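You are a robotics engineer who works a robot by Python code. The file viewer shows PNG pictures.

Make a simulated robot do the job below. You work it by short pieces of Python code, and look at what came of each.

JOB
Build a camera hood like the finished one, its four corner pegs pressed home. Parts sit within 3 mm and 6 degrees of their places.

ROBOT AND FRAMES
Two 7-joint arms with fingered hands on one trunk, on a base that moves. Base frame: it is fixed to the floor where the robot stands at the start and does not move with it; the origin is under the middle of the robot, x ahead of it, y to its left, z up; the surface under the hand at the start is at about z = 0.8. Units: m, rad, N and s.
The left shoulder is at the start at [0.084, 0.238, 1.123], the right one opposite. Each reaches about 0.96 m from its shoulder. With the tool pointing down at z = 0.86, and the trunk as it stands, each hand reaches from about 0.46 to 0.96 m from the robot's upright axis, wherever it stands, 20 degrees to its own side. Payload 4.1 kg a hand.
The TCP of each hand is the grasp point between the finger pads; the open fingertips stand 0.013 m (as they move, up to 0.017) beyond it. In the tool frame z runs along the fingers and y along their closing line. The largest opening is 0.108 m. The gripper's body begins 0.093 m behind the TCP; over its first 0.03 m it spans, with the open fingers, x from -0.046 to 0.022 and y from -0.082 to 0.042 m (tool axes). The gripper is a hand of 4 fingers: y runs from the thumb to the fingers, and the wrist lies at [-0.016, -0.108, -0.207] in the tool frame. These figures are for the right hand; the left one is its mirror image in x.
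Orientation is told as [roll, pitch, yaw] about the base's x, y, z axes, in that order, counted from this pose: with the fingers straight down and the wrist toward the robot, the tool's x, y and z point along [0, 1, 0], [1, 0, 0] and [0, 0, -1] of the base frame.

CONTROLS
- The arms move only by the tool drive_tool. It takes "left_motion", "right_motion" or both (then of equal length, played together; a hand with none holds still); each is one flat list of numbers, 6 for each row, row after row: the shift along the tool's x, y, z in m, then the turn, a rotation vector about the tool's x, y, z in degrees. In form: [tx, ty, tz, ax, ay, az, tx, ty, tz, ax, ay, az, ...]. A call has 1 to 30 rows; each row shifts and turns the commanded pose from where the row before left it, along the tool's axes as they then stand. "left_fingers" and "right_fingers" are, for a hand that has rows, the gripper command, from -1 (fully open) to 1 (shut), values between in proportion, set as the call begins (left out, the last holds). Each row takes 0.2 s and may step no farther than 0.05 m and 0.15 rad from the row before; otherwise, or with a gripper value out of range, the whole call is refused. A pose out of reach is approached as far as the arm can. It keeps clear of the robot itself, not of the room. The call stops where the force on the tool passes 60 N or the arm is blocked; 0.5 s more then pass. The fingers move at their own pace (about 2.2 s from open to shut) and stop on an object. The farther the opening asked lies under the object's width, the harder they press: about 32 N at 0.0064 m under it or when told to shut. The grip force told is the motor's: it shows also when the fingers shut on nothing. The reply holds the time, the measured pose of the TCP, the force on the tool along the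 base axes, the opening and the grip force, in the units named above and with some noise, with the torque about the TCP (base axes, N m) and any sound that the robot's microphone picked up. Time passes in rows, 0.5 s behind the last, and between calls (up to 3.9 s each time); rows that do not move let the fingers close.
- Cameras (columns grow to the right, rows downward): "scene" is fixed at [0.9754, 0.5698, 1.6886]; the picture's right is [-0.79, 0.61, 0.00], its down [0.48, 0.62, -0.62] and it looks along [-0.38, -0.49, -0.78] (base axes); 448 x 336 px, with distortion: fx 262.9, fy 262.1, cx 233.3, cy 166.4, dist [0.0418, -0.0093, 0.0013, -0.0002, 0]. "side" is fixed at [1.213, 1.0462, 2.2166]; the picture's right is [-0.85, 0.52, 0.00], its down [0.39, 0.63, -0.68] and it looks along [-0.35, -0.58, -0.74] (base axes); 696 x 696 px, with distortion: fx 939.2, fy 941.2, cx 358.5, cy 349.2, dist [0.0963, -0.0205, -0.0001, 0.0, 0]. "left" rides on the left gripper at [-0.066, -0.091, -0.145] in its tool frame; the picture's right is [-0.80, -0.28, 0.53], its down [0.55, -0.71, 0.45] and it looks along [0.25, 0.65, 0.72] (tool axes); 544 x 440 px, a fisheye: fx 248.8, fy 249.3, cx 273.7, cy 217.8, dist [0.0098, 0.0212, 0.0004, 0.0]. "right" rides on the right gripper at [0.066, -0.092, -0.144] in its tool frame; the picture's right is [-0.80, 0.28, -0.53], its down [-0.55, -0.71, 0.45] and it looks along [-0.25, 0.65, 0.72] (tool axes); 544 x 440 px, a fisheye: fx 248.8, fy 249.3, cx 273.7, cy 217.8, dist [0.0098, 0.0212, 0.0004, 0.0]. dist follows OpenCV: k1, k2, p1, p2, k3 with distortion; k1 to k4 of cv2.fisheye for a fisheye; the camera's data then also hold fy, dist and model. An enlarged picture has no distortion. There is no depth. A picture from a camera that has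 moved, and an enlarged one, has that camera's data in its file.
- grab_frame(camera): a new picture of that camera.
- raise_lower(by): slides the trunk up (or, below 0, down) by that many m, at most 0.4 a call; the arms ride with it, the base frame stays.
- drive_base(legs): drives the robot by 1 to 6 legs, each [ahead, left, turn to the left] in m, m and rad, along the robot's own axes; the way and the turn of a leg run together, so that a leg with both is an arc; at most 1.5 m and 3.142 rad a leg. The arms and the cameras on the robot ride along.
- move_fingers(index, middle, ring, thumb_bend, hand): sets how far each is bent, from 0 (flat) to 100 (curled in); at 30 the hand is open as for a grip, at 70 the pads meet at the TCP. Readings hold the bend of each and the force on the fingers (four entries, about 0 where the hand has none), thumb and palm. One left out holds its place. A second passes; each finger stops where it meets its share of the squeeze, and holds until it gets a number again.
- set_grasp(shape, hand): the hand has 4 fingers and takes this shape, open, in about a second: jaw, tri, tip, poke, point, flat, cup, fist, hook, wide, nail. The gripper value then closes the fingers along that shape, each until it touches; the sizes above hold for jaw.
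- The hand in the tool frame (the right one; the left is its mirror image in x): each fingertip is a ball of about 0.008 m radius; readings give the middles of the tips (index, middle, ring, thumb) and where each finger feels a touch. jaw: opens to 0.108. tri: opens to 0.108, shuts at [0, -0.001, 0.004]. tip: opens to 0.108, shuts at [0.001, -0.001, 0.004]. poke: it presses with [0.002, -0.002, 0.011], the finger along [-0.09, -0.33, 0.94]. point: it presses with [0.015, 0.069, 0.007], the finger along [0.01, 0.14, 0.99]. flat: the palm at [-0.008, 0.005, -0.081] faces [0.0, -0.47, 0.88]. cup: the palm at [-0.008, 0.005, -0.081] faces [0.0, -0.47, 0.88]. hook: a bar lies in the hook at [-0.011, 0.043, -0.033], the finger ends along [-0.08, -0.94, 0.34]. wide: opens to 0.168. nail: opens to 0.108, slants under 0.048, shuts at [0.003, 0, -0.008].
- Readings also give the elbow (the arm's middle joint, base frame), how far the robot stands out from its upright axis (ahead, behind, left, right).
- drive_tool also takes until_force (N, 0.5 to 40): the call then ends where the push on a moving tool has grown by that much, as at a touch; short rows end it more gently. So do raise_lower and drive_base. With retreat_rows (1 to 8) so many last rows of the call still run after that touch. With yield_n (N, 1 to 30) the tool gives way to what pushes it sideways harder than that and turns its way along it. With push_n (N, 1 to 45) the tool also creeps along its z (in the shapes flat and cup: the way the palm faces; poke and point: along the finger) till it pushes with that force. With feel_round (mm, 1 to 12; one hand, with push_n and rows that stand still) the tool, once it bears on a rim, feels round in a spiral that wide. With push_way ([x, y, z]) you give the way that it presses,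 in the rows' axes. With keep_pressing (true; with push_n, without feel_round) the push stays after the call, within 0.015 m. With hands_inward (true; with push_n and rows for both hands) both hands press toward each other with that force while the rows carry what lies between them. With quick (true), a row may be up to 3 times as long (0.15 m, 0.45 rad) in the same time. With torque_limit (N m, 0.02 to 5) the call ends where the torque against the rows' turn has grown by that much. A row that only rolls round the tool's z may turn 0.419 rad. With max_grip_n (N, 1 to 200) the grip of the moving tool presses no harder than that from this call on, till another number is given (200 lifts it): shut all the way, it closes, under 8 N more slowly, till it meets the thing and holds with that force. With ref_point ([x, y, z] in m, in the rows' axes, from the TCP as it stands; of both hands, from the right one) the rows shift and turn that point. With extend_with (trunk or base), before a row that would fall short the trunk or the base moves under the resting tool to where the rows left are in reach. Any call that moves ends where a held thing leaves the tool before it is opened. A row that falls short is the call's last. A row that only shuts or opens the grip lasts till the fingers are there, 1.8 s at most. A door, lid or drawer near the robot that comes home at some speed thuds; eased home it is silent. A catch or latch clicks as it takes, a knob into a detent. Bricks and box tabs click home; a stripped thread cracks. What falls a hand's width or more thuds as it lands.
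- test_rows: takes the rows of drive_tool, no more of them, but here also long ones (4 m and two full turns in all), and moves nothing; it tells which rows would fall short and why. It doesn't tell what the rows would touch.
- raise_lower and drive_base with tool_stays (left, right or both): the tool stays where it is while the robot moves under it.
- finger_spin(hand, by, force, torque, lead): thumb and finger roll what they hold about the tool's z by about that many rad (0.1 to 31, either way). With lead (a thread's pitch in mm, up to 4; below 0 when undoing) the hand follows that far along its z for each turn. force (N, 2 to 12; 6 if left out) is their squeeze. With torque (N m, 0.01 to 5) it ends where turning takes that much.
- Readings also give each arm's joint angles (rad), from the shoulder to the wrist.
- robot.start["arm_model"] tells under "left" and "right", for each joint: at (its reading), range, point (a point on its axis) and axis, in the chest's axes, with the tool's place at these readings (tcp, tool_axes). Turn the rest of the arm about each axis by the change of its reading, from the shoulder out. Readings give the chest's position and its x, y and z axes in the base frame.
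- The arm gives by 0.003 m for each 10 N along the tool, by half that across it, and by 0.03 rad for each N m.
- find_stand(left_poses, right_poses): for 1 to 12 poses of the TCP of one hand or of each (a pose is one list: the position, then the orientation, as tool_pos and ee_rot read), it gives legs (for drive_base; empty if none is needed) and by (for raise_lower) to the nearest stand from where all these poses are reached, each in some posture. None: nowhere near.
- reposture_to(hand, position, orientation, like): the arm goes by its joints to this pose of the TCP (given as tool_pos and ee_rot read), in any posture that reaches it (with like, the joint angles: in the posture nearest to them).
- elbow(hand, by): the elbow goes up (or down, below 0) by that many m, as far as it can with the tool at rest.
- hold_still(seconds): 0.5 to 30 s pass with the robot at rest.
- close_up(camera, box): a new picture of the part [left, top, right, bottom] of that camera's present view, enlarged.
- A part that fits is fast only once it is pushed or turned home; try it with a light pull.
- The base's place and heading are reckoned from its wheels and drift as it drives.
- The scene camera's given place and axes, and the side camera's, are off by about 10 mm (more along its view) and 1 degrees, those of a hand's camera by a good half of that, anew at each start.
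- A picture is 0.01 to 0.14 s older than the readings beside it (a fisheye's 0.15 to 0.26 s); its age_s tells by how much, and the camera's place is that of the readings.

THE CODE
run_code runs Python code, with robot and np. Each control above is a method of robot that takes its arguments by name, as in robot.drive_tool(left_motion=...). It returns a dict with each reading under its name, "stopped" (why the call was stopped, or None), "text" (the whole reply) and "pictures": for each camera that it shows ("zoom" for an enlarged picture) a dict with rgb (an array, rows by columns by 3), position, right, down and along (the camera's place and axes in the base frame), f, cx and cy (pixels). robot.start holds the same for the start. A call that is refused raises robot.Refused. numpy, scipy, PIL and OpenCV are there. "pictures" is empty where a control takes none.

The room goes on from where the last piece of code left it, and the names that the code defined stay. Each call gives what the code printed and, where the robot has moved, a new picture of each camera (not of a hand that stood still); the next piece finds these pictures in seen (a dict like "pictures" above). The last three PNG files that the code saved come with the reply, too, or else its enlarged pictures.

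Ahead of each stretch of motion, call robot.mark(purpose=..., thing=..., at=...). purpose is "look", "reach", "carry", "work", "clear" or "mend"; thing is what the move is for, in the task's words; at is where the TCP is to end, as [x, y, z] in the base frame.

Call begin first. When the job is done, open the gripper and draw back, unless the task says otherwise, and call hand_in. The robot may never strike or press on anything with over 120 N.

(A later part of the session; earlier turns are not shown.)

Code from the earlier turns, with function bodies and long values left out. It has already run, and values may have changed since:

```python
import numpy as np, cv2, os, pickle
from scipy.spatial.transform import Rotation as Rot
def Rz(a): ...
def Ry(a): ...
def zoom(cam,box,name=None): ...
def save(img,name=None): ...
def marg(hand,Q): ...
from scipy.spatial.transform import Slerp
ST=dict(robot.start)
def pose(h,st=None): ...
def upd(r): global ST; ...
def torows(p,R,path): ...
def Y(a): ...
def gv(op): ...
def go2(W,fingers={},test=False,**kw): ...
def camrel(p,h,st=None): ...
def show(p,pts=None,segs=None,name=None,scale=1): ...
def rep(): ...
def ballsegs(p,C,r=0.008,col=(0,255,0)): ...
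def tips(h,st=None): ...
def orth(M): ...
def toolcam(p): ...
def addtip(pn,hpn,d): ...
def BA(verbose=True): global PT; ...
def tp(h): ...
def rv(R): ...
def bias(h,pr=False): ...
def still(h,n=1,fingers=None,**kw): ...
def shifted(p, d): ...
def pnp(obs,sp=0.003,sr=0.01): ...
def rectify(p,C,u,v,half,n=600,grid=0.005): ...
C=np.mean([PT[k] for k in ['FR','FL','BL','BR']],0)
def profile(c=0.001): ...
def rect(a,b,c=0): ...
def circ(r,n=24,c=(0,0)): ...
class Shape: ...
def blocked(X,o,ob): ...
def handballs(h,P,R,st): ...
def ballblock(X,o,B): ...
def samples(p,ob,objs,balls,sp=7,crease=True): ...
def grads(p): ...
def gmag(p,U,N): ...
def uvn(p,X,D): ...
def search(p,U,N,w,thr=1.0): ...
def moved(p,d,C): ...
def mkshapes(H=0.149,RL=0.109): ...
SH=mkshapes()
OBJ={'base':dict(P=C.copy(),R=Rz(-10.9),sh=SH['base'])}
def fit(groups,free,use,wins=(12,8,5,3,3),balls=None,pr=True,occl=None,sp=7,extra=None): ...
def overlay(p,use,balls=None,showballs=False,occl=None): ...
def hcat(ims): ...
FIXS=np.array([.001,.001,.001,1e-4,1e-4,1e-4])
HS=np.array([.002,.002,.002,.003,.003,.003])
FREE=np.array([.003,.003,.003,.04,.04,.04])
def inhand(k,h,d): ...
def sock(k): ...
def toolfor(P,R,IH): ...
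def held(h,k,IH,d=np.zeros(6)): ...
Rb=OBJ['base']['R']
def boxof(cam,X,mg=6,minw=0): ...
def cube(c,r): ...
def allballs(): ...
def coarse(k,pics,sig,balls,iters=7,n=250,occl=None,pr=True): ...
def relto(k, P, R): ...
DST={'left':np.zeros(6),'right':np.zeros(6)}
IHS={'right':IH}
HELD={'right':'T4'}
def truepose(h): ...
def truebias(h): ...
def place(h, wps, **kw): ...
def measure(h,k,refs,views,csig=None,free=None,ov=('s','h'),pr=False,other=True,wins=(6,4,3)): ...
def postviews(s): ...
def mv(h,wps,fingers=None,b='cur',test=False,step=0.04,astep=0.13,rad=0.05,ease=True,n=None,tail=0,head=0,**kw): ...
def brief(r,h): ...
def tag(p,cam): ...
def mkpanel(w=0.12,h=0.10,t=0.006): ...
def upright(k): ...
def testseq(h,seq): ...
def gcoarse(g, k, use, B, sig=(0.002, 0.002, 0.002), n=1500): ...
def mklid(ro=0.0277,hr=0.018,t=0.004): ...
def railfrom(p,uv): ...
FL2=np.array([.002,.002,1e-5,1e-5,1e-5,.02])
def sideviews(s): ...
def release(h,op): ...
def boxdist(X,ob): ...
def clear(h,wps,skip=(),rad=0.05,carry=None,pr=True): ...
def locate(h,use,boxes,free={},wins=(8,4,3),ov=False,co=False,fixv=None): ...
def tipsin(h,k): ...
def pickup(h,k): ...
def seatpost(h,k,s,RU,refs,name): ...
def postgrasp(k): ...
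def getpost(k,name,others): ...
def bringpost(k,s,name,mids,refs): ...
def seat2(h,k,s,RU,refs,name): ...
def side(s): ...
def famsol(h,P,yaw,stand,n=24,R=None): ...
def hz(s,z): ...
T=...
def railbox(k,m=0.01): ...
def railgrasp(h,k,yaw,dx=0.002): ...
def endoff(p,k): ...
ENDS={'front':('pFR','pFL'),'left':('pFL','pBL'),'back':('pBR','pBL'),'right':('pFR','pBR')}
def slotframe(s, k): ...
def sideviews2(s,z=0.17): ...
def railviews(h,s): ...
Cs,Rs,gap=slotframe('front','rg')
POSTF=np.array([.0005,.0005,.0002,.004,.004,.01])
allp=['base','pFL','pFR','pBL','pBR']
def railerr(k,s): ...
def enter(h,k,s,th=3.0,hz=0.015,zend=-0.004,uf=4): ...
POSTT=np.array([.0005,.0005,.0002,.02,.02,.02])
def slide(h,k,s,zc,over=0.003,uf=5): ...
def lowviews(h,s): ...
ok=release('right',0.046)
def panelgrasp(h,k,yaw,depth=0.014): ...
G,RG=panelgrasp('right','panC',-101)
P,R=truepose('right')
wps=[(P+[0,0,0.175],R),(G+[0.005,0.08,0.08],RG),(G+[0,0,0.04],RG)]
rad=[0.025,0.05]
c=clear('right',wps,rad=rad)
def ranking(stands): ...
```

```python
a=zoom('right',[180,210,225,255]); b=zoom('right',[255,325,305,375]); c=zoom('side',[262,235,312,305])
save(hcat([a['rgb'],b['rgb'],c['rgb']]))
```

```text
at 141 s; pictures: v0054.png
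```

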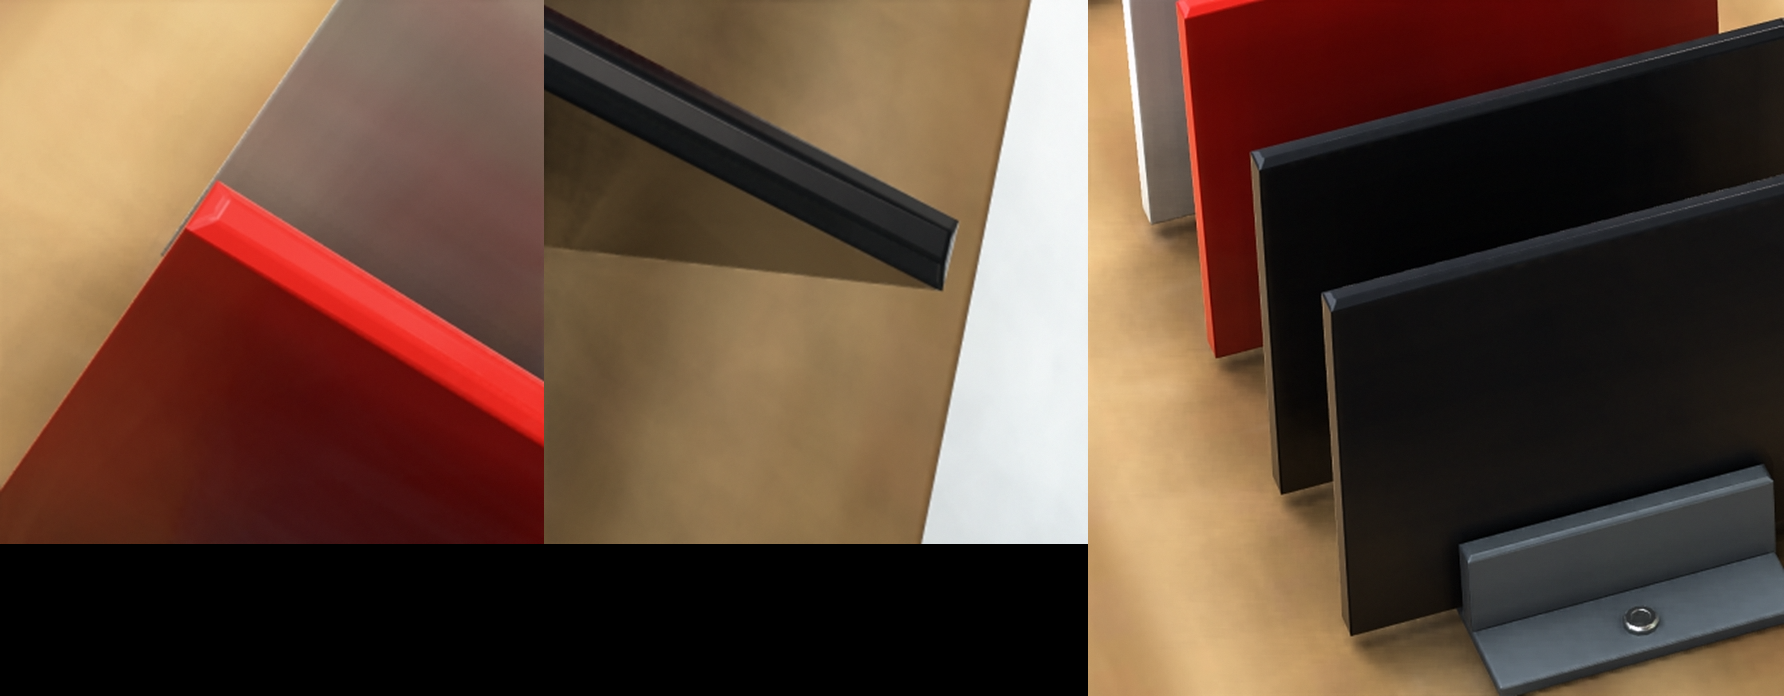

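```python
Qx=np.array([[0,0,1],[1,0,0],[0,1,0.]])
def mkpanel(w=0.12,h=0.104,t=0.006,c=0.002):
    s=Shape().prism(rect(t/2,h/2,c)+[0,h/2],-w/2,w/2,Qx,minlen=0.004); s.dim=(w,h,t); return s
B=allballs(); pans=['pan'+k for k in 'ABCD']
pics_h=[zoom('right',[160,175,290,305]),zoom('right',[115,270,305,420])]; pics_s=[zoom('side',[240,195,356,311])]; pics_c=[zoom('scene',[165,75,240,150])]
for k in pans: OBJ[k]['P'][2]=0.8062; OBJ[k]['sh']=mkpanel()
DST['right']=np.array([-.002,-.001,.001,0,0,0])
g={'h':(pics_h,tp('right')[0],HS,DST['right']),'s':(pics_s,C,None),'c':(pics_c,C,FIXS*0.3,np.array([-.001,-.0003,0,0,0,0]))}
PF=np.array([.002,.002,.001,.03,.002,.01])
def edgescore(ps,use):
    sc=[]
    for q in ps:
        for p in ps[q]:
            for u in use:
                S,D,Wt=samples(p,OBJ[u],list(OBJ.values()),B)
                if len(S):
                    U,N=uvn(p,OBJ[u]['P']+S@OBJ[u]['R'].T,D@OBJ[u]['R'].T); T_,ok,gg=search(p,U,N,4); sc+=list(np.minimum(np.abs(((T_-U)*N).sum(1)),2.5)[ok])
    return np.mean(sc)
ps,res=fit(g,{k:PF for k in pans},pans,wins=(10,6,4),balls=B,pr=False); g['h']=g['h'][:3]+(res['h'],)
base0={k:(OBJ[k]['P'].copy(),OBJ[k]['R'].copy()) for k in pans}
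for dims in [(.12,.104,.006),(.12,.102,.006),(.12,.100,.006),(.12,.106,.006),(.121,.103,.006),(.122,.103,.006),(.121,.103,.0055),(.121,.103,.005)]:
    for k in pans: OBJ[k]['sh']=mkpanel(*dims); OBJ[k]['P'],OBJ[k]['R']=base0[k][0].copy(),base0[k][1].copy()
    ps,res=fit(g,{k:PF for k in pans},pans,wins=(5,3),balls=B,pr=False)
    print(dims,'%.3f'%edgescore(ps,pans),np.round(res['h'][:3]*1000,1),[round(OBJ[k]['P'][2],4) for k in pans])
```

```text
(0.12, 0.104, 0.006) 0.516 [-0.5 -0.1  0.1] [np.float64(0.8044), np.float64(0.8091), np.float64(0.8054), np.float64(0.8055)]
(0.12, 0.102, 0.006) 0.540 [-0.   0.8 -1.6] [np.float64(0.8042), np.float64(0.8089), np.float64(0.805), np.float64(0.8051)]
(0.12, 0.1, 0.006) 0.621 [-0.5 -0.5 -0.4] [np.float64(0.8049), np.float64(0.809), np.float64(0.806), np.float64(0.8046)]
(0.12, 0.106, 0.006) 0.543 [0.1 1.1 0.3] [np.float64(0.8037), np.float64(0.8087), np.float64(0.8054), np.float64(0.8047)]
(0.121, 0.103, 0.006) 0.479 [-0.7 -0.4  0.7] [np.float64(0.8051), np.float64(0.8097), np.float64(0.8053), np.float64(0.8053)]
(0.122, 0.103, 0.006) 0.509 [-0.6 -0.4  1.1] [np.float64(0.8051), np.float64(0.8095), np.float64(0.8049), np.float64(0.8051)]
(0.121, 0.103, 0.0055) 0.588 [-0.7 -0.5  0.3] [np.float64(0.8051), np.float64(0.8097), np.float64(0.8054), np.float64(0.8054)]
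(0.121, 0.103, 0.005) 0.685 [-0.7 -0.6 -0. ] [np.float64(0.805), np.float64(0.8096), np.float64(0.8054), np.float64(0.8056)]
at 141 s; pictures: 759_zoom.png, 760_zoom.png, 761_zoom.png
```

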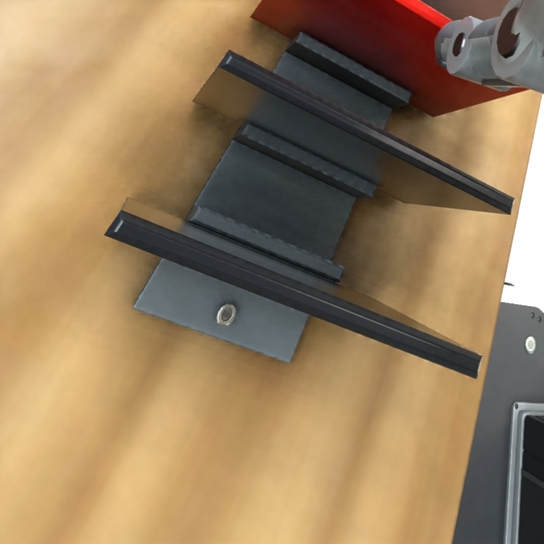

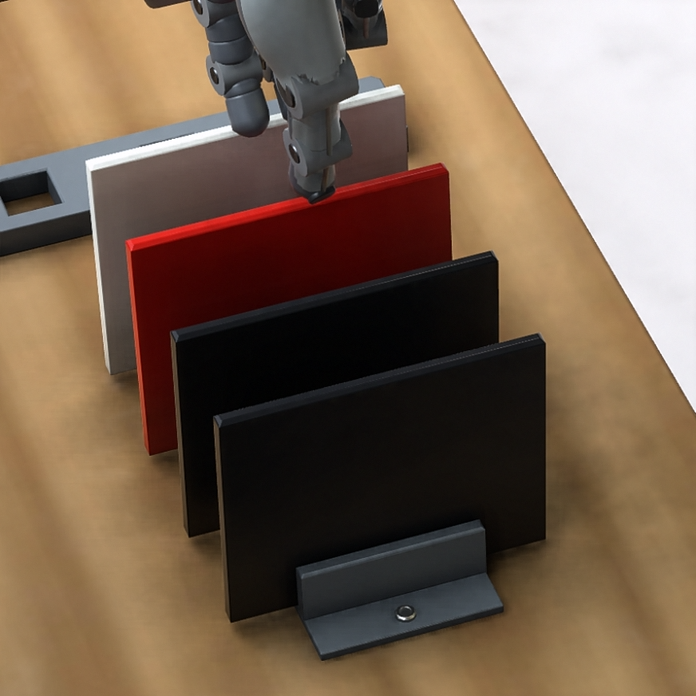

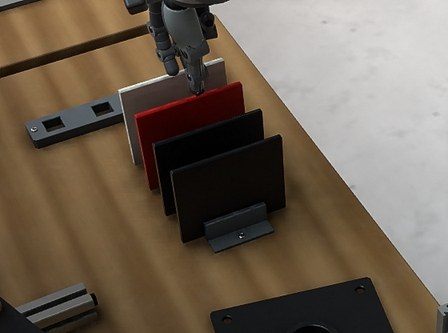

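```python
SH['panel']=mkpanel(.121,.103,.006)
for k in pans: OBJ[k]['sh']=SH['panel']; OBJ[k]['P'],OBJ[k]['R']=base0[k][0].copy(),base0[k][1].copy(); OBJ[k]['P'][2]=0.8052
PF=np.array([.002,.002,.0002,.03,.002,.01])
ps,res=fit(g,{k:PF for k in pans},pans,wins=(8,5,3),balls=B,pr=False); DST['right']=res['h']
for k in pans: print(k,OBJ[k]['P'],np.round(rv(OBJ[k]['R']),1))
def panelgrasp(h,k,yaw,depth=0.014):
    ob=OBJ[k]; a=np.degrees(np.arctan2(ob['R'][1,0],ob['R'][0,0]))-90; a+=180*np.round((yaw-a)/180); R=Y(a)
    return ob['P']+ob['R'][:,2]*(0.103-depth+0.0035)-R@np.array([0.001 if h=='left' else -0.001,-0.0012,0]),R
G,RG=panelgrasp('right','panC',-101); print((truepose('right')[0]-G)*1000)
clear('right',[(G+[0,0,0.026],RG),(G,RG)],rad=0.005)
mv('right',[(G+[0,0,0.026],RG),(G,RG)],step=0.016,rad=0.006)
still('right',4,fingers=1,max_grip_n=14)
def panbox(k,m=0.005): return OBJ[k]['P']+(cube([0,0,0],np.array([0.06+m,0.003+m,0.052+m]))+[0,0,0.052])@OBJ[k]['R'].T
ps,res=locate('right',pans,[[160,175,330,335],[100,280,320,440]],free={'panC':np.array([.002,.002,.001,.04,.02,.02])},fixv=np.vstack([panbox('panA'),panbox('panD')]))
print(tipsin('right','panC'),ST['right_finger forces'],rv(OBJ['panC']['R'])); save(hcat([overlay(p,pans,allballs()) for p in ps['h'][:1]+ps['s']]))
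```

```text
panA [ 0.5199 -0.2616  0.8052] [  1.8  -0.  -10.7]
panB [ 0.5111 -0.3099  0.8052] [-1.5 -0.2 -9.2]
panC [ 0.5    -0.364   0.8053] [ -0.1  -0.  -10.7]
panD [ 0.4907 -0.412   0.8052] [ -0.6   0.  -10.8]
[-4.1249  1.2072 39.0331]
  clearance panD:3(@3/49) panC:8(@2/0) panB:13(@3/7) panA:52(@3/10)
t=142.3 pos=[0.5021, -0.3651, 0.8973] rot=[   0.06   -0.06 -100.67] F=[0.0, -1.0, -0.1] T=[-0.02, 0.02, 0.0] open=0.025 grip=0.0
t=144.8 pos=[0.5022, -0.3651, 0.8974] rot=[   0.11   -0.06 -100.67] F=[0.4, 0.5, 0.0] T=[0.01, -0.01, -0.04] open=0.0044 grip=13.9 right_mean force: [0.01, 0.06, 0.05] right_touch: [[0.0096, 0.0021, 0.004], [-0.0102, 0.0024, 0.0032], -, [0.0003, -0.0044, 0.0016]]
[[10.2 -9.5 88. ]
 [-8.6 -9.2 88.7]
 [ 1.9  7.7 90.5]] [6.1, 5.2, 0.0, 0.0, 11.0, 0.0] [ -0.774    0.555  -11.5374]
at 145 s; pictures: scene, right, side, v0055.png
```

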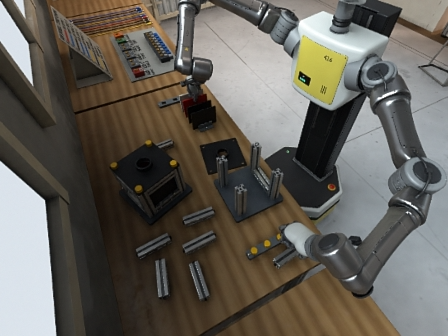

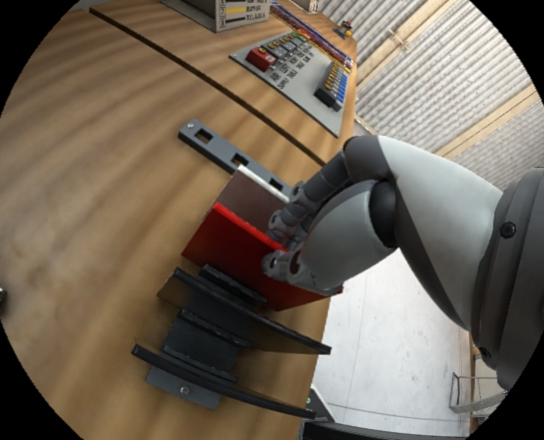

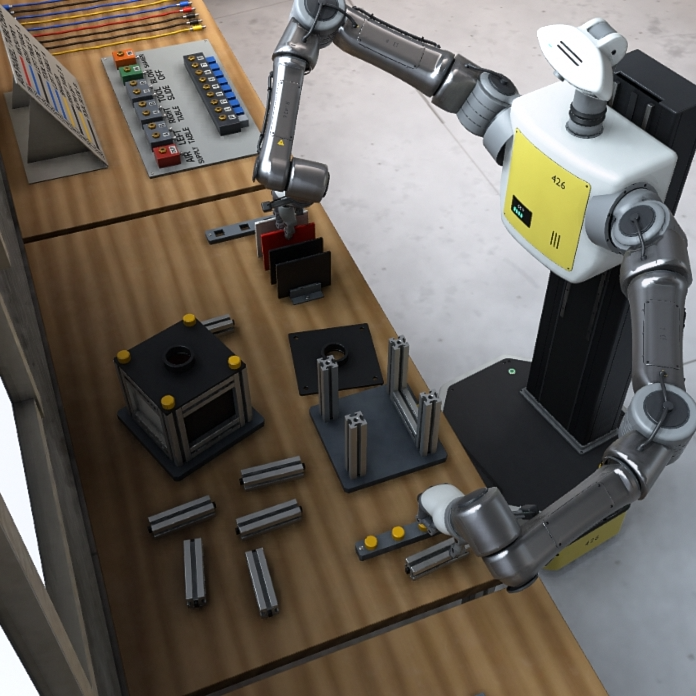

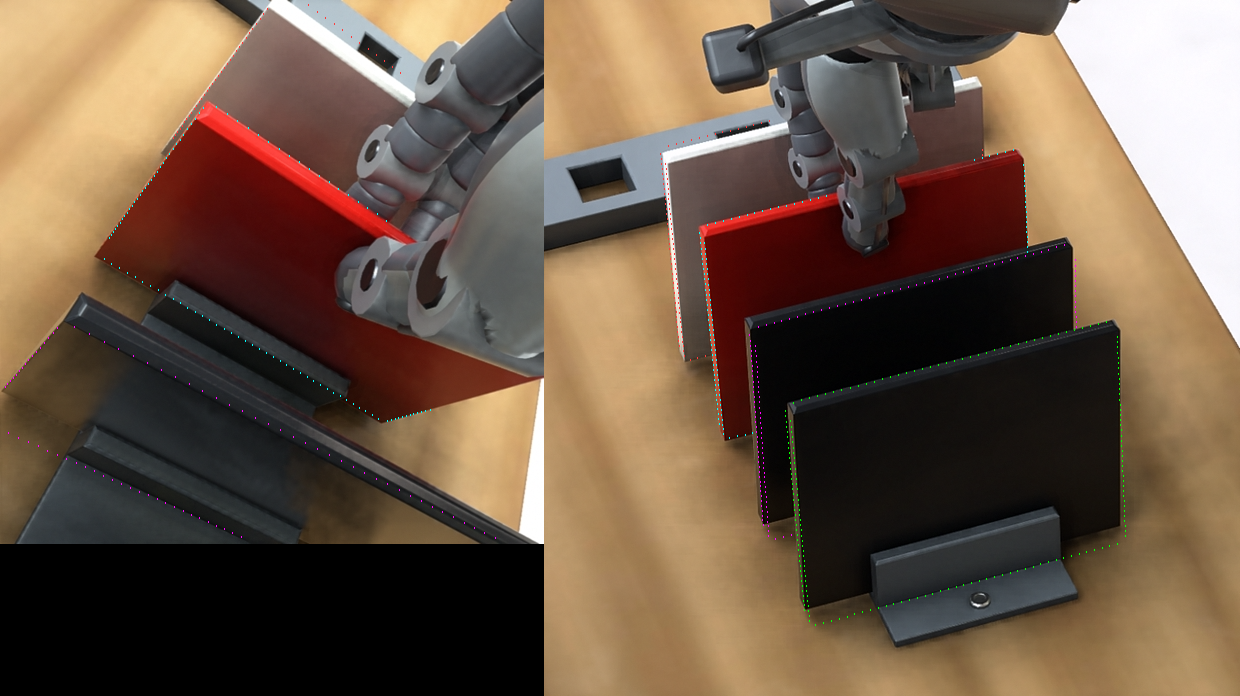

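```python
v=Rz(-10.75)[:,1]; PC=np.array([0.5002,-0.3640,0.8052])
for k,n in [('panA',2),('panB',1),('panD',-1)]: OBJ[k]['P']=PC+v*0.05*n; OBJ[k]['R']=Rz(-10.75)
pickup('right','panC')
def slotframe(s,k,hint=None):
    a,b=[OBJ[q] for q in ENDS[s]]; ta=a['P']+a['R'][:,2]*0.149; tb=b['P']+b['R'][:,2]*0.149
    u=tb-ta; gap=np.linalg.norm(u)-0.03; u[2]=0; u/=np.linalg.norm(u)
    ref=hint if hint is not None else OBJ[k]['R'][:,0]
    if u@ref<0: u=-u
    return np.r_[(ta+tb)[:2]/2,0.8164+0.149],np.c_[u,np.cross([0,0,1],u),[0,0,1]],gap
def panviews(h,s):
    a,b,top,al=sideviews2(s); P,R=truepose(h); sg=1 if h=='right' else -1
    near=a if (a-P)@R[:,0]*sg>0 else b; far=b if near is a else a; u=(far-near)/0.14
    hi=np.vstack([cube(a+[0,0,0.19],[.02,.02,.08]),cube(b+[0,0,0.19],[.02,.02,.08])])
    return dict(fix=np.vstack([hi,cube(a+[0,0,.06],.02),cube(b+[0,0,.06],.02)]),other=hi,hand=[np.vstack([cube(near+[0,0,0.145],[.018,.018,.015]),cube(near+u*0.05+[0,0,0.16],.015)]),hi,np.vstack([top,cube(OBJ['base']['P'],[.08,.08,0])])])
def carrypanel(h,k,s,turn,name,mid=None):
    P,R=truepose(h); ax=OBJ[k]['R'][:,2]
    Cs,Rs,gap=slotframe(s,k,Rz(turn)@OBJ[k]['R'][:,0]); Ph,Rh=toolfor(Cs+[0,0,0.012],Rs,IHS[h])
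    d=(Ph-P); d[2]=0; d/=np.linalg.norm(d)
    wps=[(P+[0,0,0.135],R),(P+d*0.12+[0,0,0.185],Slerp([0,1],Rot.from_matrix([R,Rh]))(0.3).as_matrix()),(Ph-d*0.02+[0,0,0.025],Rh),(Ph,Rh)]; rad=[0.025,0.06,0.02]
    c=clear(h,wps,rad=rad,carry=k); assert c>0.001 and mv(h,wps,test=True,rad=rad)
    robot.mark(purpose='carry',thing=name,at=list(map(float,Ph)))
    mv(h,[(P+ax*0.024,R)],step=0.012,ease=False); mv(h,wps,rad=rad)
    DST[h]=np.array([0,-.0005,-.001,0,0,0])
    ps,res=measure(h,k,allp+[q for q in OBJ if q.startswith('lo_')],panviews(h,s),csig=[.0015,.0015,.001,.02,.04,.02] if s in('front','back') else [.0015,.0015,.001,.04,.02,.02],free={q:POSTF for q in ENDS[s]})
    railerr(k,s); print(tipsin(h,k))
OBJ['panC']['piv']=np.array([0,0,0.088])
carrypanel('right','panC','front',90,'red panel')
```

```text
clearance pFR:12(@68/87) pFL:12(@68/91) table:13(@0/191) panD:20(@0/31)
20 rows: every row is in reach
t=145.7 pos=[0.5027, -0.3636, 0.9224] rot=[   0.11    0.06 -100.67] F=[0.9, -1.7, -0.6] T=[-0.04, 0.0, 0.0] open=0.0027 grip=14.1 right_touch: [[0.0087, 0.0016, 0.0038], [-0.0092, 0.0004, 0.0038], -, [0.0002, -0.0042, 0.0035]]
t=150.0 pos=[0.5357, 0.1579, 1.0691] rot=[  0.17   1.09 -10.08] F=[-0.6, -1.3, -1.3] T=[0.02, -0.02, 0.03] open=0.0028 grip=13.7 right_touch: [[0.0104, 0.002, 0.0044], [-0.0092, 0.0027, 0.0036], -, [0.001, -0.0037, 0.0024]]
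  coarse panC [ 0.6  1.2 -1.7] [ 2.   4.2 -0.3] score 5.41
  station [-0.2 -0.8  1.5] [-0.2  -0.    0.03] inhand [ 0.0012 -0.0073  0.094 ]
  panC: along 2.23 across 3.15 up 11.36 | roll 4.66 pitch -0.77 yaw -0.19 | gap 111.11
[[ 9.3 -8.4 91. ]
 [-8.7 -8.8 91.1]
 [ 0.8  8.5 91.6]]
at 150 s; pictures: scene, right, side, v0056.png
```

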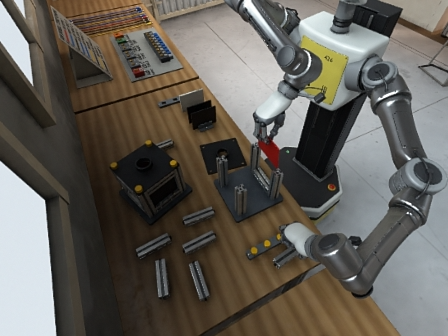

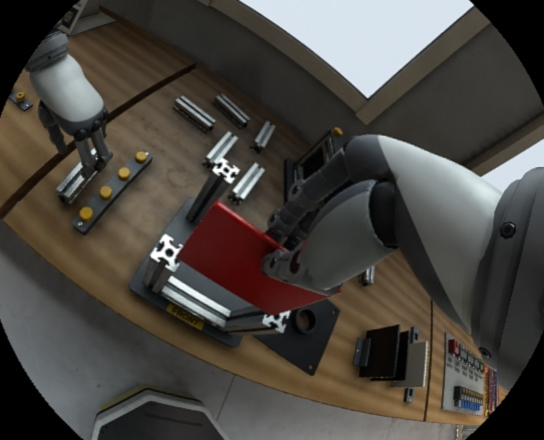

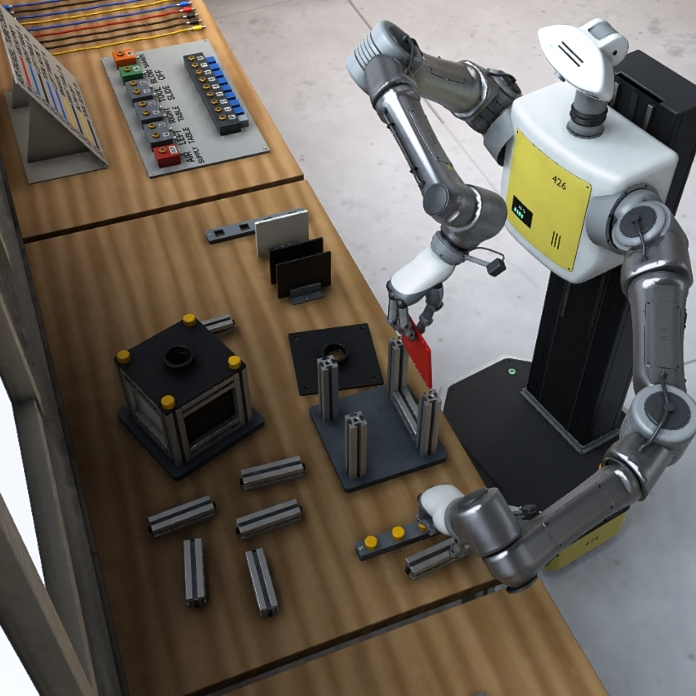

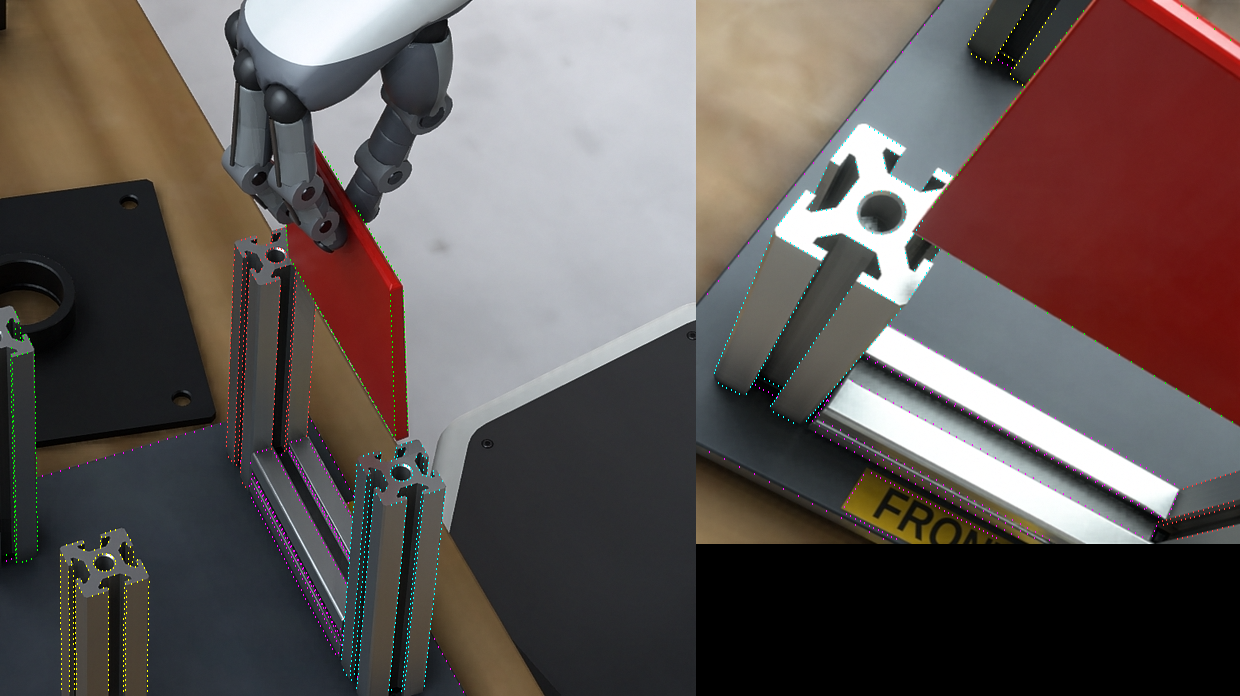

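```python
def refsall(): return allp+[q for q in OBJ if q.startswith('lo_')]
def truepanel(h,k,s,z=0.005):
    Cs,Rs,gap=slotframe(s,k); place(h,[(Cs+[0,0,z],Rs)],n=3,astep=0.03)
    ps,res=measure(h,k,refsall(),panviews(h,s),csig=[.001,.001,.001,.012,.012,.008],free={q:POSTF for q in ENDS[s]},ov=None)
    return railerr(k,s)
def seatpanel(h,k,s,name):
    Cs,Rs,gap=slotframe(s,k); zc=0.8164+0.023
    robot.mark(purpose='work',thing=name,at=list(map(float,toolfor(np.r_[Cs[:2],zc],Rs,IHS[h])[0])))
    r=place(h,[(Cs+[0,0,0.0025],Rs),(Cs+[0,0,-0.015],Rs)],step=0.003,astep=0.02,rad=0.0006,ease=False,until_force=3)
    if r['stopped']: return False
    r=slide(h,k,s,zc,uf=4)
    a,b,top,al=sideviews2(s)
    ps,res=measure(h,k,refsall(),dict(fix=al,other=al,hand=[al,cube(OBJ['base']['P'],[.07,.07,0])]),csig=[.001,.001,.001,.01,.01,.005],free={q:POSTT for q in ENDS[s]})
    e,a=railerr(k,s); return abs(e[2]+126)<1.2
e,a=truepanel('right','panC','front')
if abs(e[0])<2 and abs(e[1])<2 and np.abs(a).max()<2: ok=seatpanel('right','panC','front','red panel'); print(ok)
```

```text
t=151.5 pos=[0.533, 0.1568, 1.063] rot=[-0.57 -3.38 -9.97] F=[-0.8, 0.0, -1.3] T=[0.0, 0.01, -0.03] open=0.0035 grip=13.7 right_touch: [[0.0105, 0.002, 0.004], [-0.0085, 0.0017, 0.0032], -, [0.0011, -0.0045, 0.0029]]
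  coarse panC [-0.3 -0.3 -0.1] [-0.5 -0.2 -0.5] score 5.23
  station [-1.8  0.7  0.3] [ 0.13 -0.11 -0.09] inhand [-0.0006 -0.0069  0.0939]
  panC: along -0.63 across -0.35 up 3.77 | roll -0.00 pitch 0.62 yaw -0.37 | gap 111.04
t=153.4 pos=[0.5294, 0.1556, 1.0452] rot=[ 0.23 -3.78 -9.51] F=[-0.3, 0.7, -0.3] T=[-0.02, 0.0, 0.02] open=0.0035 grip=14.3 right_touch: [[0.01, 0.0019, 0.0041], [-0.0093, 0.003, 0.003], -, [0.0004, -0.0038, 0.0036]]
  clearance pFR:20(@11/65) pFL:34(@10/31) lo_front:72(@11/42) pBR:92(@11/65)
t=159.4 pos=[0.5339, 0.1584, 0.9324] rot=[ 0.29 -3.21 -9.45] F=[-0.8, -0.2, 0.3] T=[0.03, -0.02, 0.04] open=0.0044 grip=14.0 right_touch: [[0.0093, 0.0019, 0.0035], [-0.01, 0.0012, 0.0039], -, [0.0011, -0.004, 0.0034]] stopped in row 26 (right hand): the force on the tool changed by as much as was asked; the commanded pose now lies on the row's line, as far along as 
  coarse panC [-0.3 -0.   0.5] [ 0.3 -0.1  0.1] score 5.87
  station [-0.1 -0.3 -0.6] [-0.04  0.22 -0.  ] inhand [-0.0018 -0.0071  0.092 ]
  panC: along 0.07 across -1.13 up -125.83 | roll 0.15 pitch 0.81 yaw 1.11 | gap 110.50
True
at 159 s; pictures: scene, right, side, v0057.png
```

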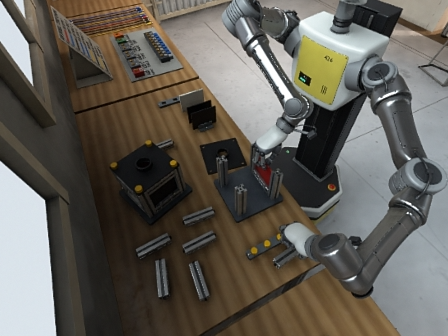

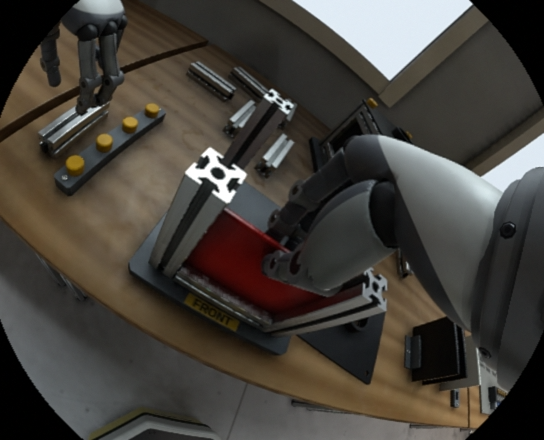

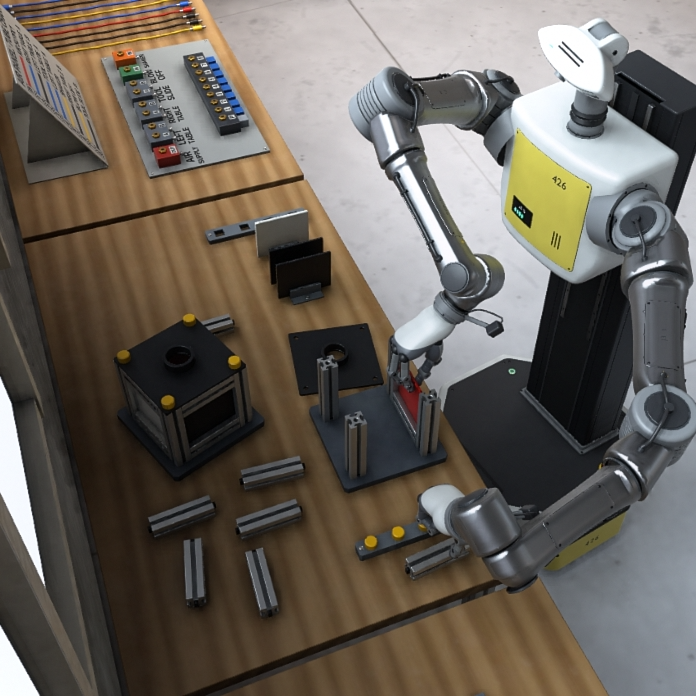

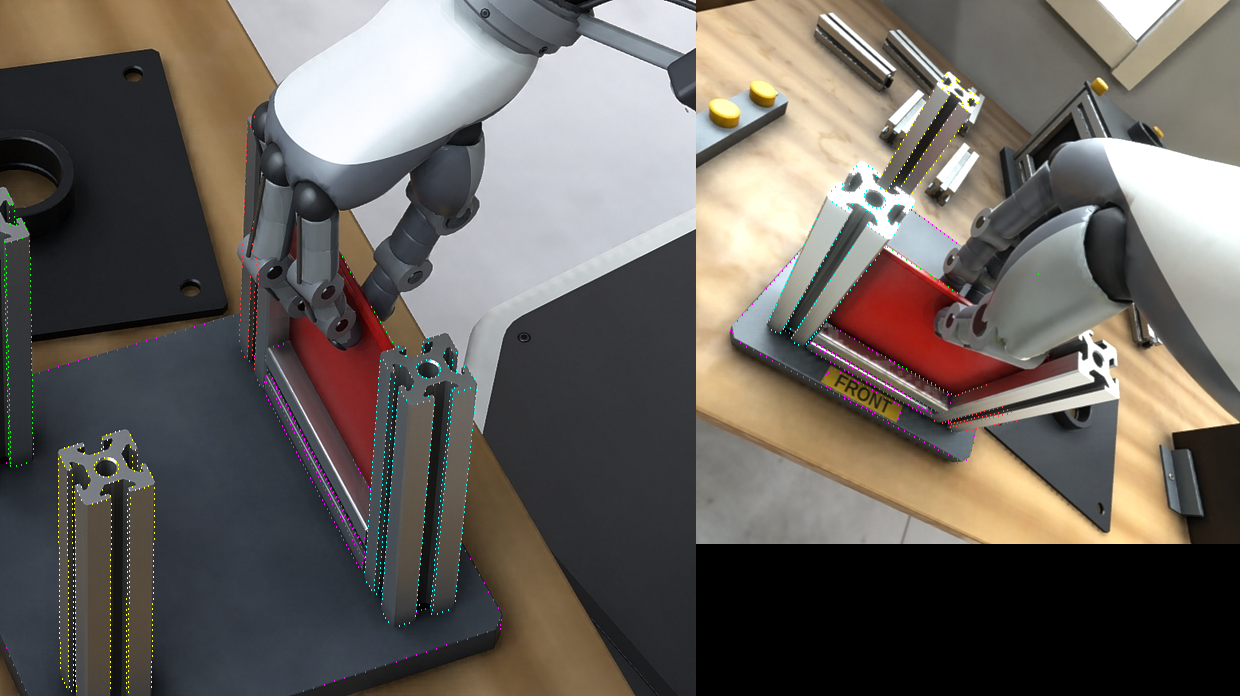

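```python
P,R=truepose('right')
robot.mark(purpose='clear',thing='red panel',at=[0.415,-0.295,1.0])
ok=release('right',0.024); assert ok
HELD.pop('right'); OBJ['pn_front']=OBJ.pop('panC')
STAND=(0.14,0.09,-7.0)
park=Rz(7)@(np.array([0.518,-0.266,0.985])-[0.14,0.09,0]); print(park)
wps=[(P+[0,0,0.085],R),(park+[0.03,0.1,0.02],Y(-80)),(park,Y(-94))]; rad=[0.025,0.05]
c=clear('right',wps,rad=rad); assert c>0.002 and mv('right',wps,test=True,rad=rad)
mv('right',wps,rad=rad)
def getrail(h,k,yaw,name,refs=(),ov=True):
    use=[k]+list(refs); fv=np.vstack([railbox(q) for q in use if q[0]=='r'])
    ps,res=locate(h,use,[railbox(q) if q[0]=='r' else cube(OBJ[q]['P'],[.1,.1,0.0]) for q in use],co=True,free={k:FL2*0.4},fixv=fv)
    G,RG=railgrasp(h,k,yaw); G=G+[0,0,0.001]; print('  station',np.round(DST[h][:3]*1000,1),'to go',np.round((G-truepose(h)[0])*1000,1))
    assert np.abs(DST[h][:3]).max()<0.007 and np.abs((G-truepose(h)[0])[:2]).max()<0.02
    robot.mark(purpose='reach',thing=name,at=list(map(float,G)))
    mv(h,[(G+[0,0,0.021],RG),(G,RG)],step=0.018,rad=0.008)
    still(h,4,fingers=1,max_grip_n=15)
    ps,res=locate(h,use,[railbox(q) if q[0]=='r' else cube(OBJ[q]['P'],[.1,.1,0.0]) for q in use],free={k:FREE*np.array([.5,.5,.1,.3,.3,1])},fixv=fv)
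    t=tipsin(h,k); print(t,ST[h+'_finger forces'])
    if ov: save(hcat([overlay(p,use,allballs()) for p in ps['h'][:1]+ps['s']]))
    assert ST[h+'_opening']>0.021 and t[:,2].max()<14
    pickup(h,k)
getrail('left','rf',-96,'lower left rail',refs=['base'])
```

```text
t=160.9 pos=[0.534, 0.1585, 0.9323] rot=[ 0.29 -3.21 -9.45] F=[-0.6, 0.6, -0.1] T=[0.02, -0.01, -0.01] open=0.0259 grip=0.1 right_mean force: [-0.05, -0.1, 0.31]
  released True [0.0, 0.1, 0.0, 0.1, 0.0, 0.0]
[ 0.4186 -0.3073  0.985 ]
  clearance pn_front:7(@0/0) pFR:28(@0/65) pFL:34(@1/29) panB:69(@56/24)
17 rows: every row is in reach
t=164.8 pos=[0.4153, -0.3072, 0.9856] rot=[  0.06   0.   -94.19] F=[0.6, 0.9, -0.5] T=[-0.02, -0.01, -0.01] open=0.0262 grip=0.1
  gcoarse [-1.2  0.1  0.1] 5.21
  station [-1.6  0.4  0.8] to go [ 10.1  -2.2 -45.4]
t=166.8 pos=[0.6548, 0.4204, 0.8295] rot=[  0.23  -0.11 -95.51] F=[-0.8, 0.1, -0.4] T=[0.01, 0.03, -0.01] open=0.0465 grip=0.0
t=168.7 pos=[0.6547, 0.4205, 0.8295] rot=[  0.23  -0.11 -95.51] F=[0.9, 0.6, -0.5] T=[-0.04, 0.03, -0.02] open=0.0242 grip=15.5 left_mean force: [-0.04, -0.14, 0.35] left_touch: [[-0.0093, 0.013, 0.0045], [0.0099, 0.0133, 0.0034], -, [0.0006, -0.017, 0.0027]]
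[[-10.  -20.6   7.8]
 [  9.3 -21.2   8.5]
 [ -0.9  19.8   9.4]] [8.4, 6.0, 0.0, 0.0, 14.3, 0.0]
at 169 s; pictures: scene, right, left, side, v0058.png
```

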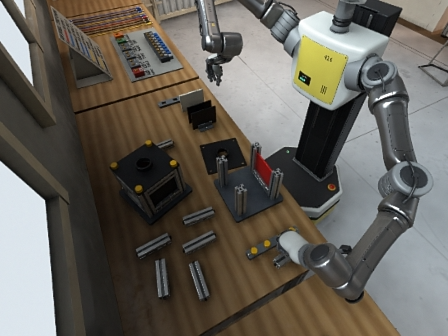

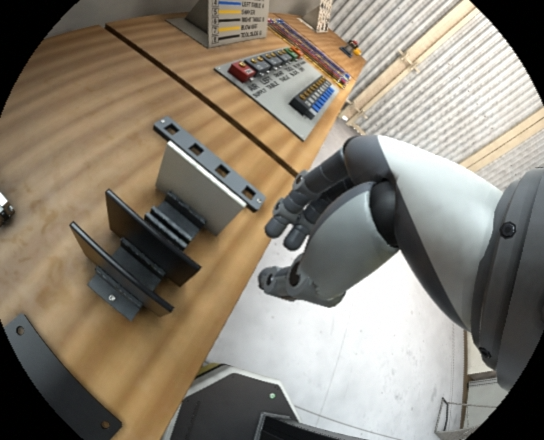

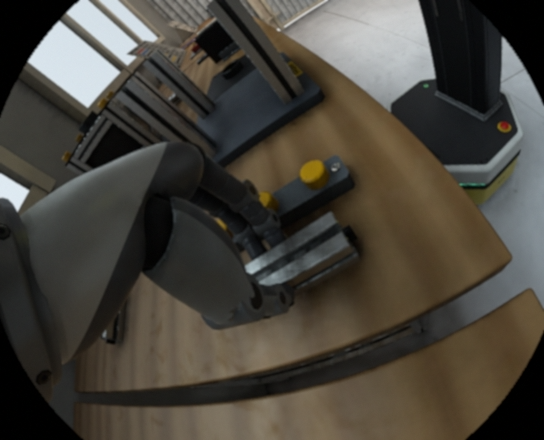

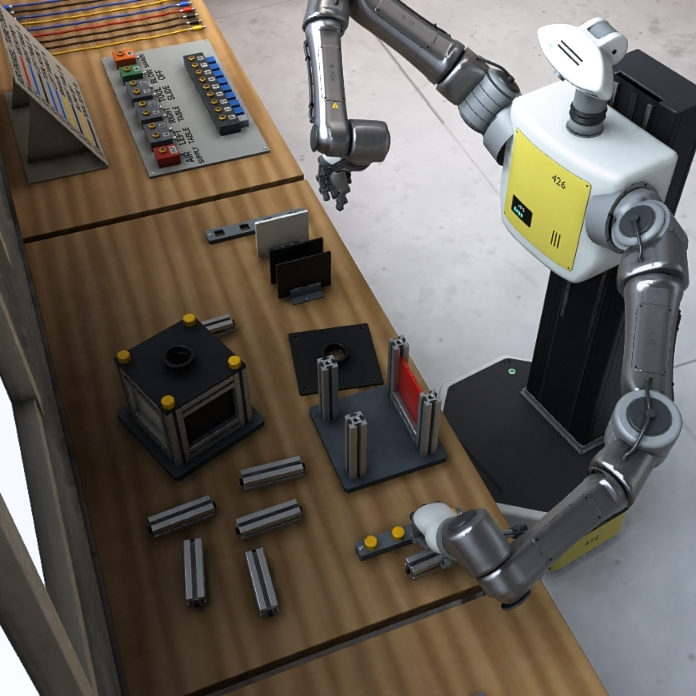

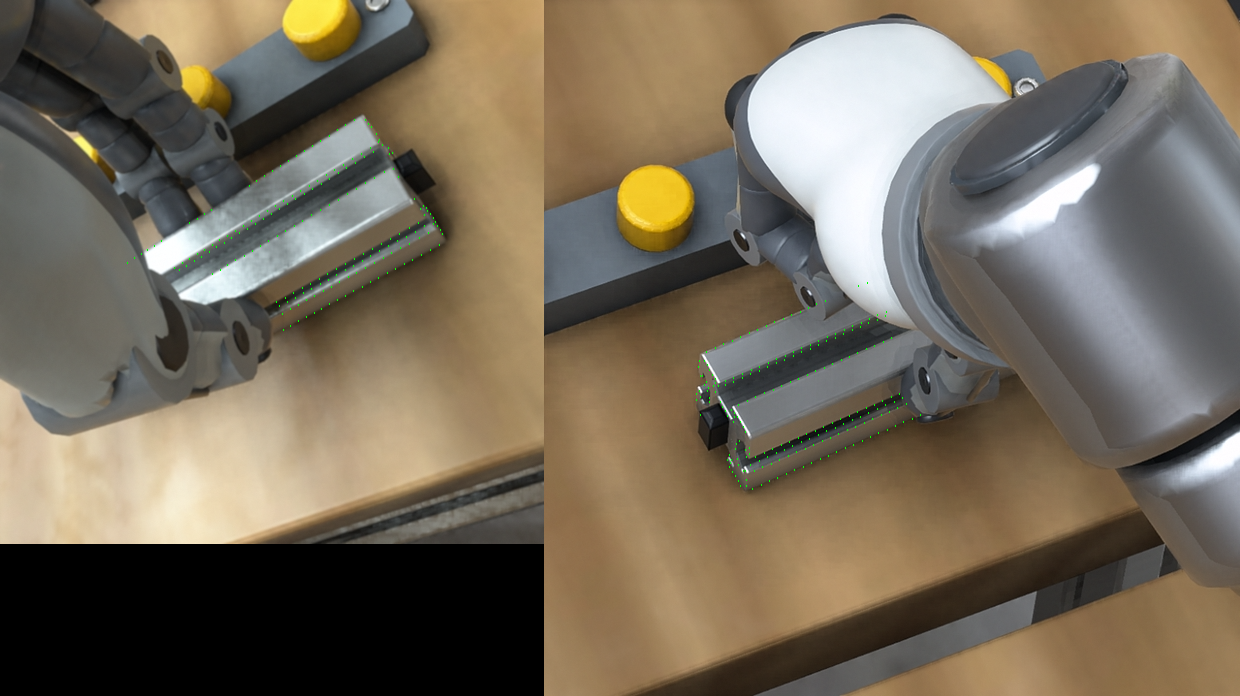

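```python
def refsall(): return allp+[q for q in OBJ if q[:3] in('lo_','up_')]
def noother(v): return {a:b for a,b in v.items() if a!='other'}
def carryrail(h,k,s,turn,name,mids=None,other=False,z0=0.03):
    P,R=truepose(h)
    Cs,Rs,gap=slotframe(s,k,Rz(turn)@OBJ[k]['R'][:,0]); Ph,Rh=toolfor(Cs+[0,0,0.026],Rs,IHS[h])
    d=(Ph-P); d[2]=0; L=np.linalg.norm(d); d/=L
    wps=[(P+[0,0,0.07],R)]+(mids(P,R,Ph,Rh) if mids else [(np.r_[(Ph-d*min(0.12,0.6*L))[:2],Ph[2]+z0],Rh)])+[(Ph+[0,0,0.022],Rh),(Ph,Rh)]; rad=[0.04]+[0.06]*(len(wps)-3)+[0.018]
    c=clear(h,wps,rad=rad,carry=k); assert c>-0.002 and mv(h,wps,test=True,rad=rad)
    robot.mark(purpose='carry',thing=name,at=list(map(float,Ph)))
    mv(h,wps,rad=rad)
    return lookrail(h,k,s,other)
def lookrail(h,k,s,other=False,csig=[.0015,.0015,.0015,.025,.025,.025],pf=None,ov=('s','h')):
    v=railviews(h,s)
    ps,res=measure(h,k,refsall(),v if other else noother(v),csig=csig,free={q:(POSTF if pf is None else pf) for q in ENDS[s]},ov=ov)
    print(tipsin(h,k).tolist()); return railerr(k,s)
e,a=carryrail('left','rf','left',0,'lower left rail')
```

```text
clearance table:10(@0/191) pFL:11(@35/87) pBL:11(@35/91) pegbar:16(@0/27)
11 rows: every row is in reach
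t=171.4 pos=[0.6101, 0.2083, 1.0041] rot=[  0.06   0.11 -99.69] F=[0.3, -0.1, -0.3] T=[0.03, -0.01, 0.04] open=0.023 grip=15.4 left_touch: [[-0.0085, 0.0131, 0.0046], [0.0092, 0.0128, 0.0039], -, [0.0008, -0.0173, 0.0034]]
  coarse rf [0.3 0.4 0.2] [ 0.5 -0.5  0.4] score 4.82
  station [-1.7  0.9 -1.1] [-0.1   0.07  0.05] inhand [ 0.0016 -0.0029  0.0128]
[[-10.3, -20.7, 8.3], [7.7, -20.3, 9.1], [-1.2, 19.7, 9.5]]
  rf: along -1.12 across -1.75 up 24.81 | roll 0.37 pitch 0.01 yaw 0.43 | gap 110.09
at 171 s; pictures: scene, left, side, v0059.png
```

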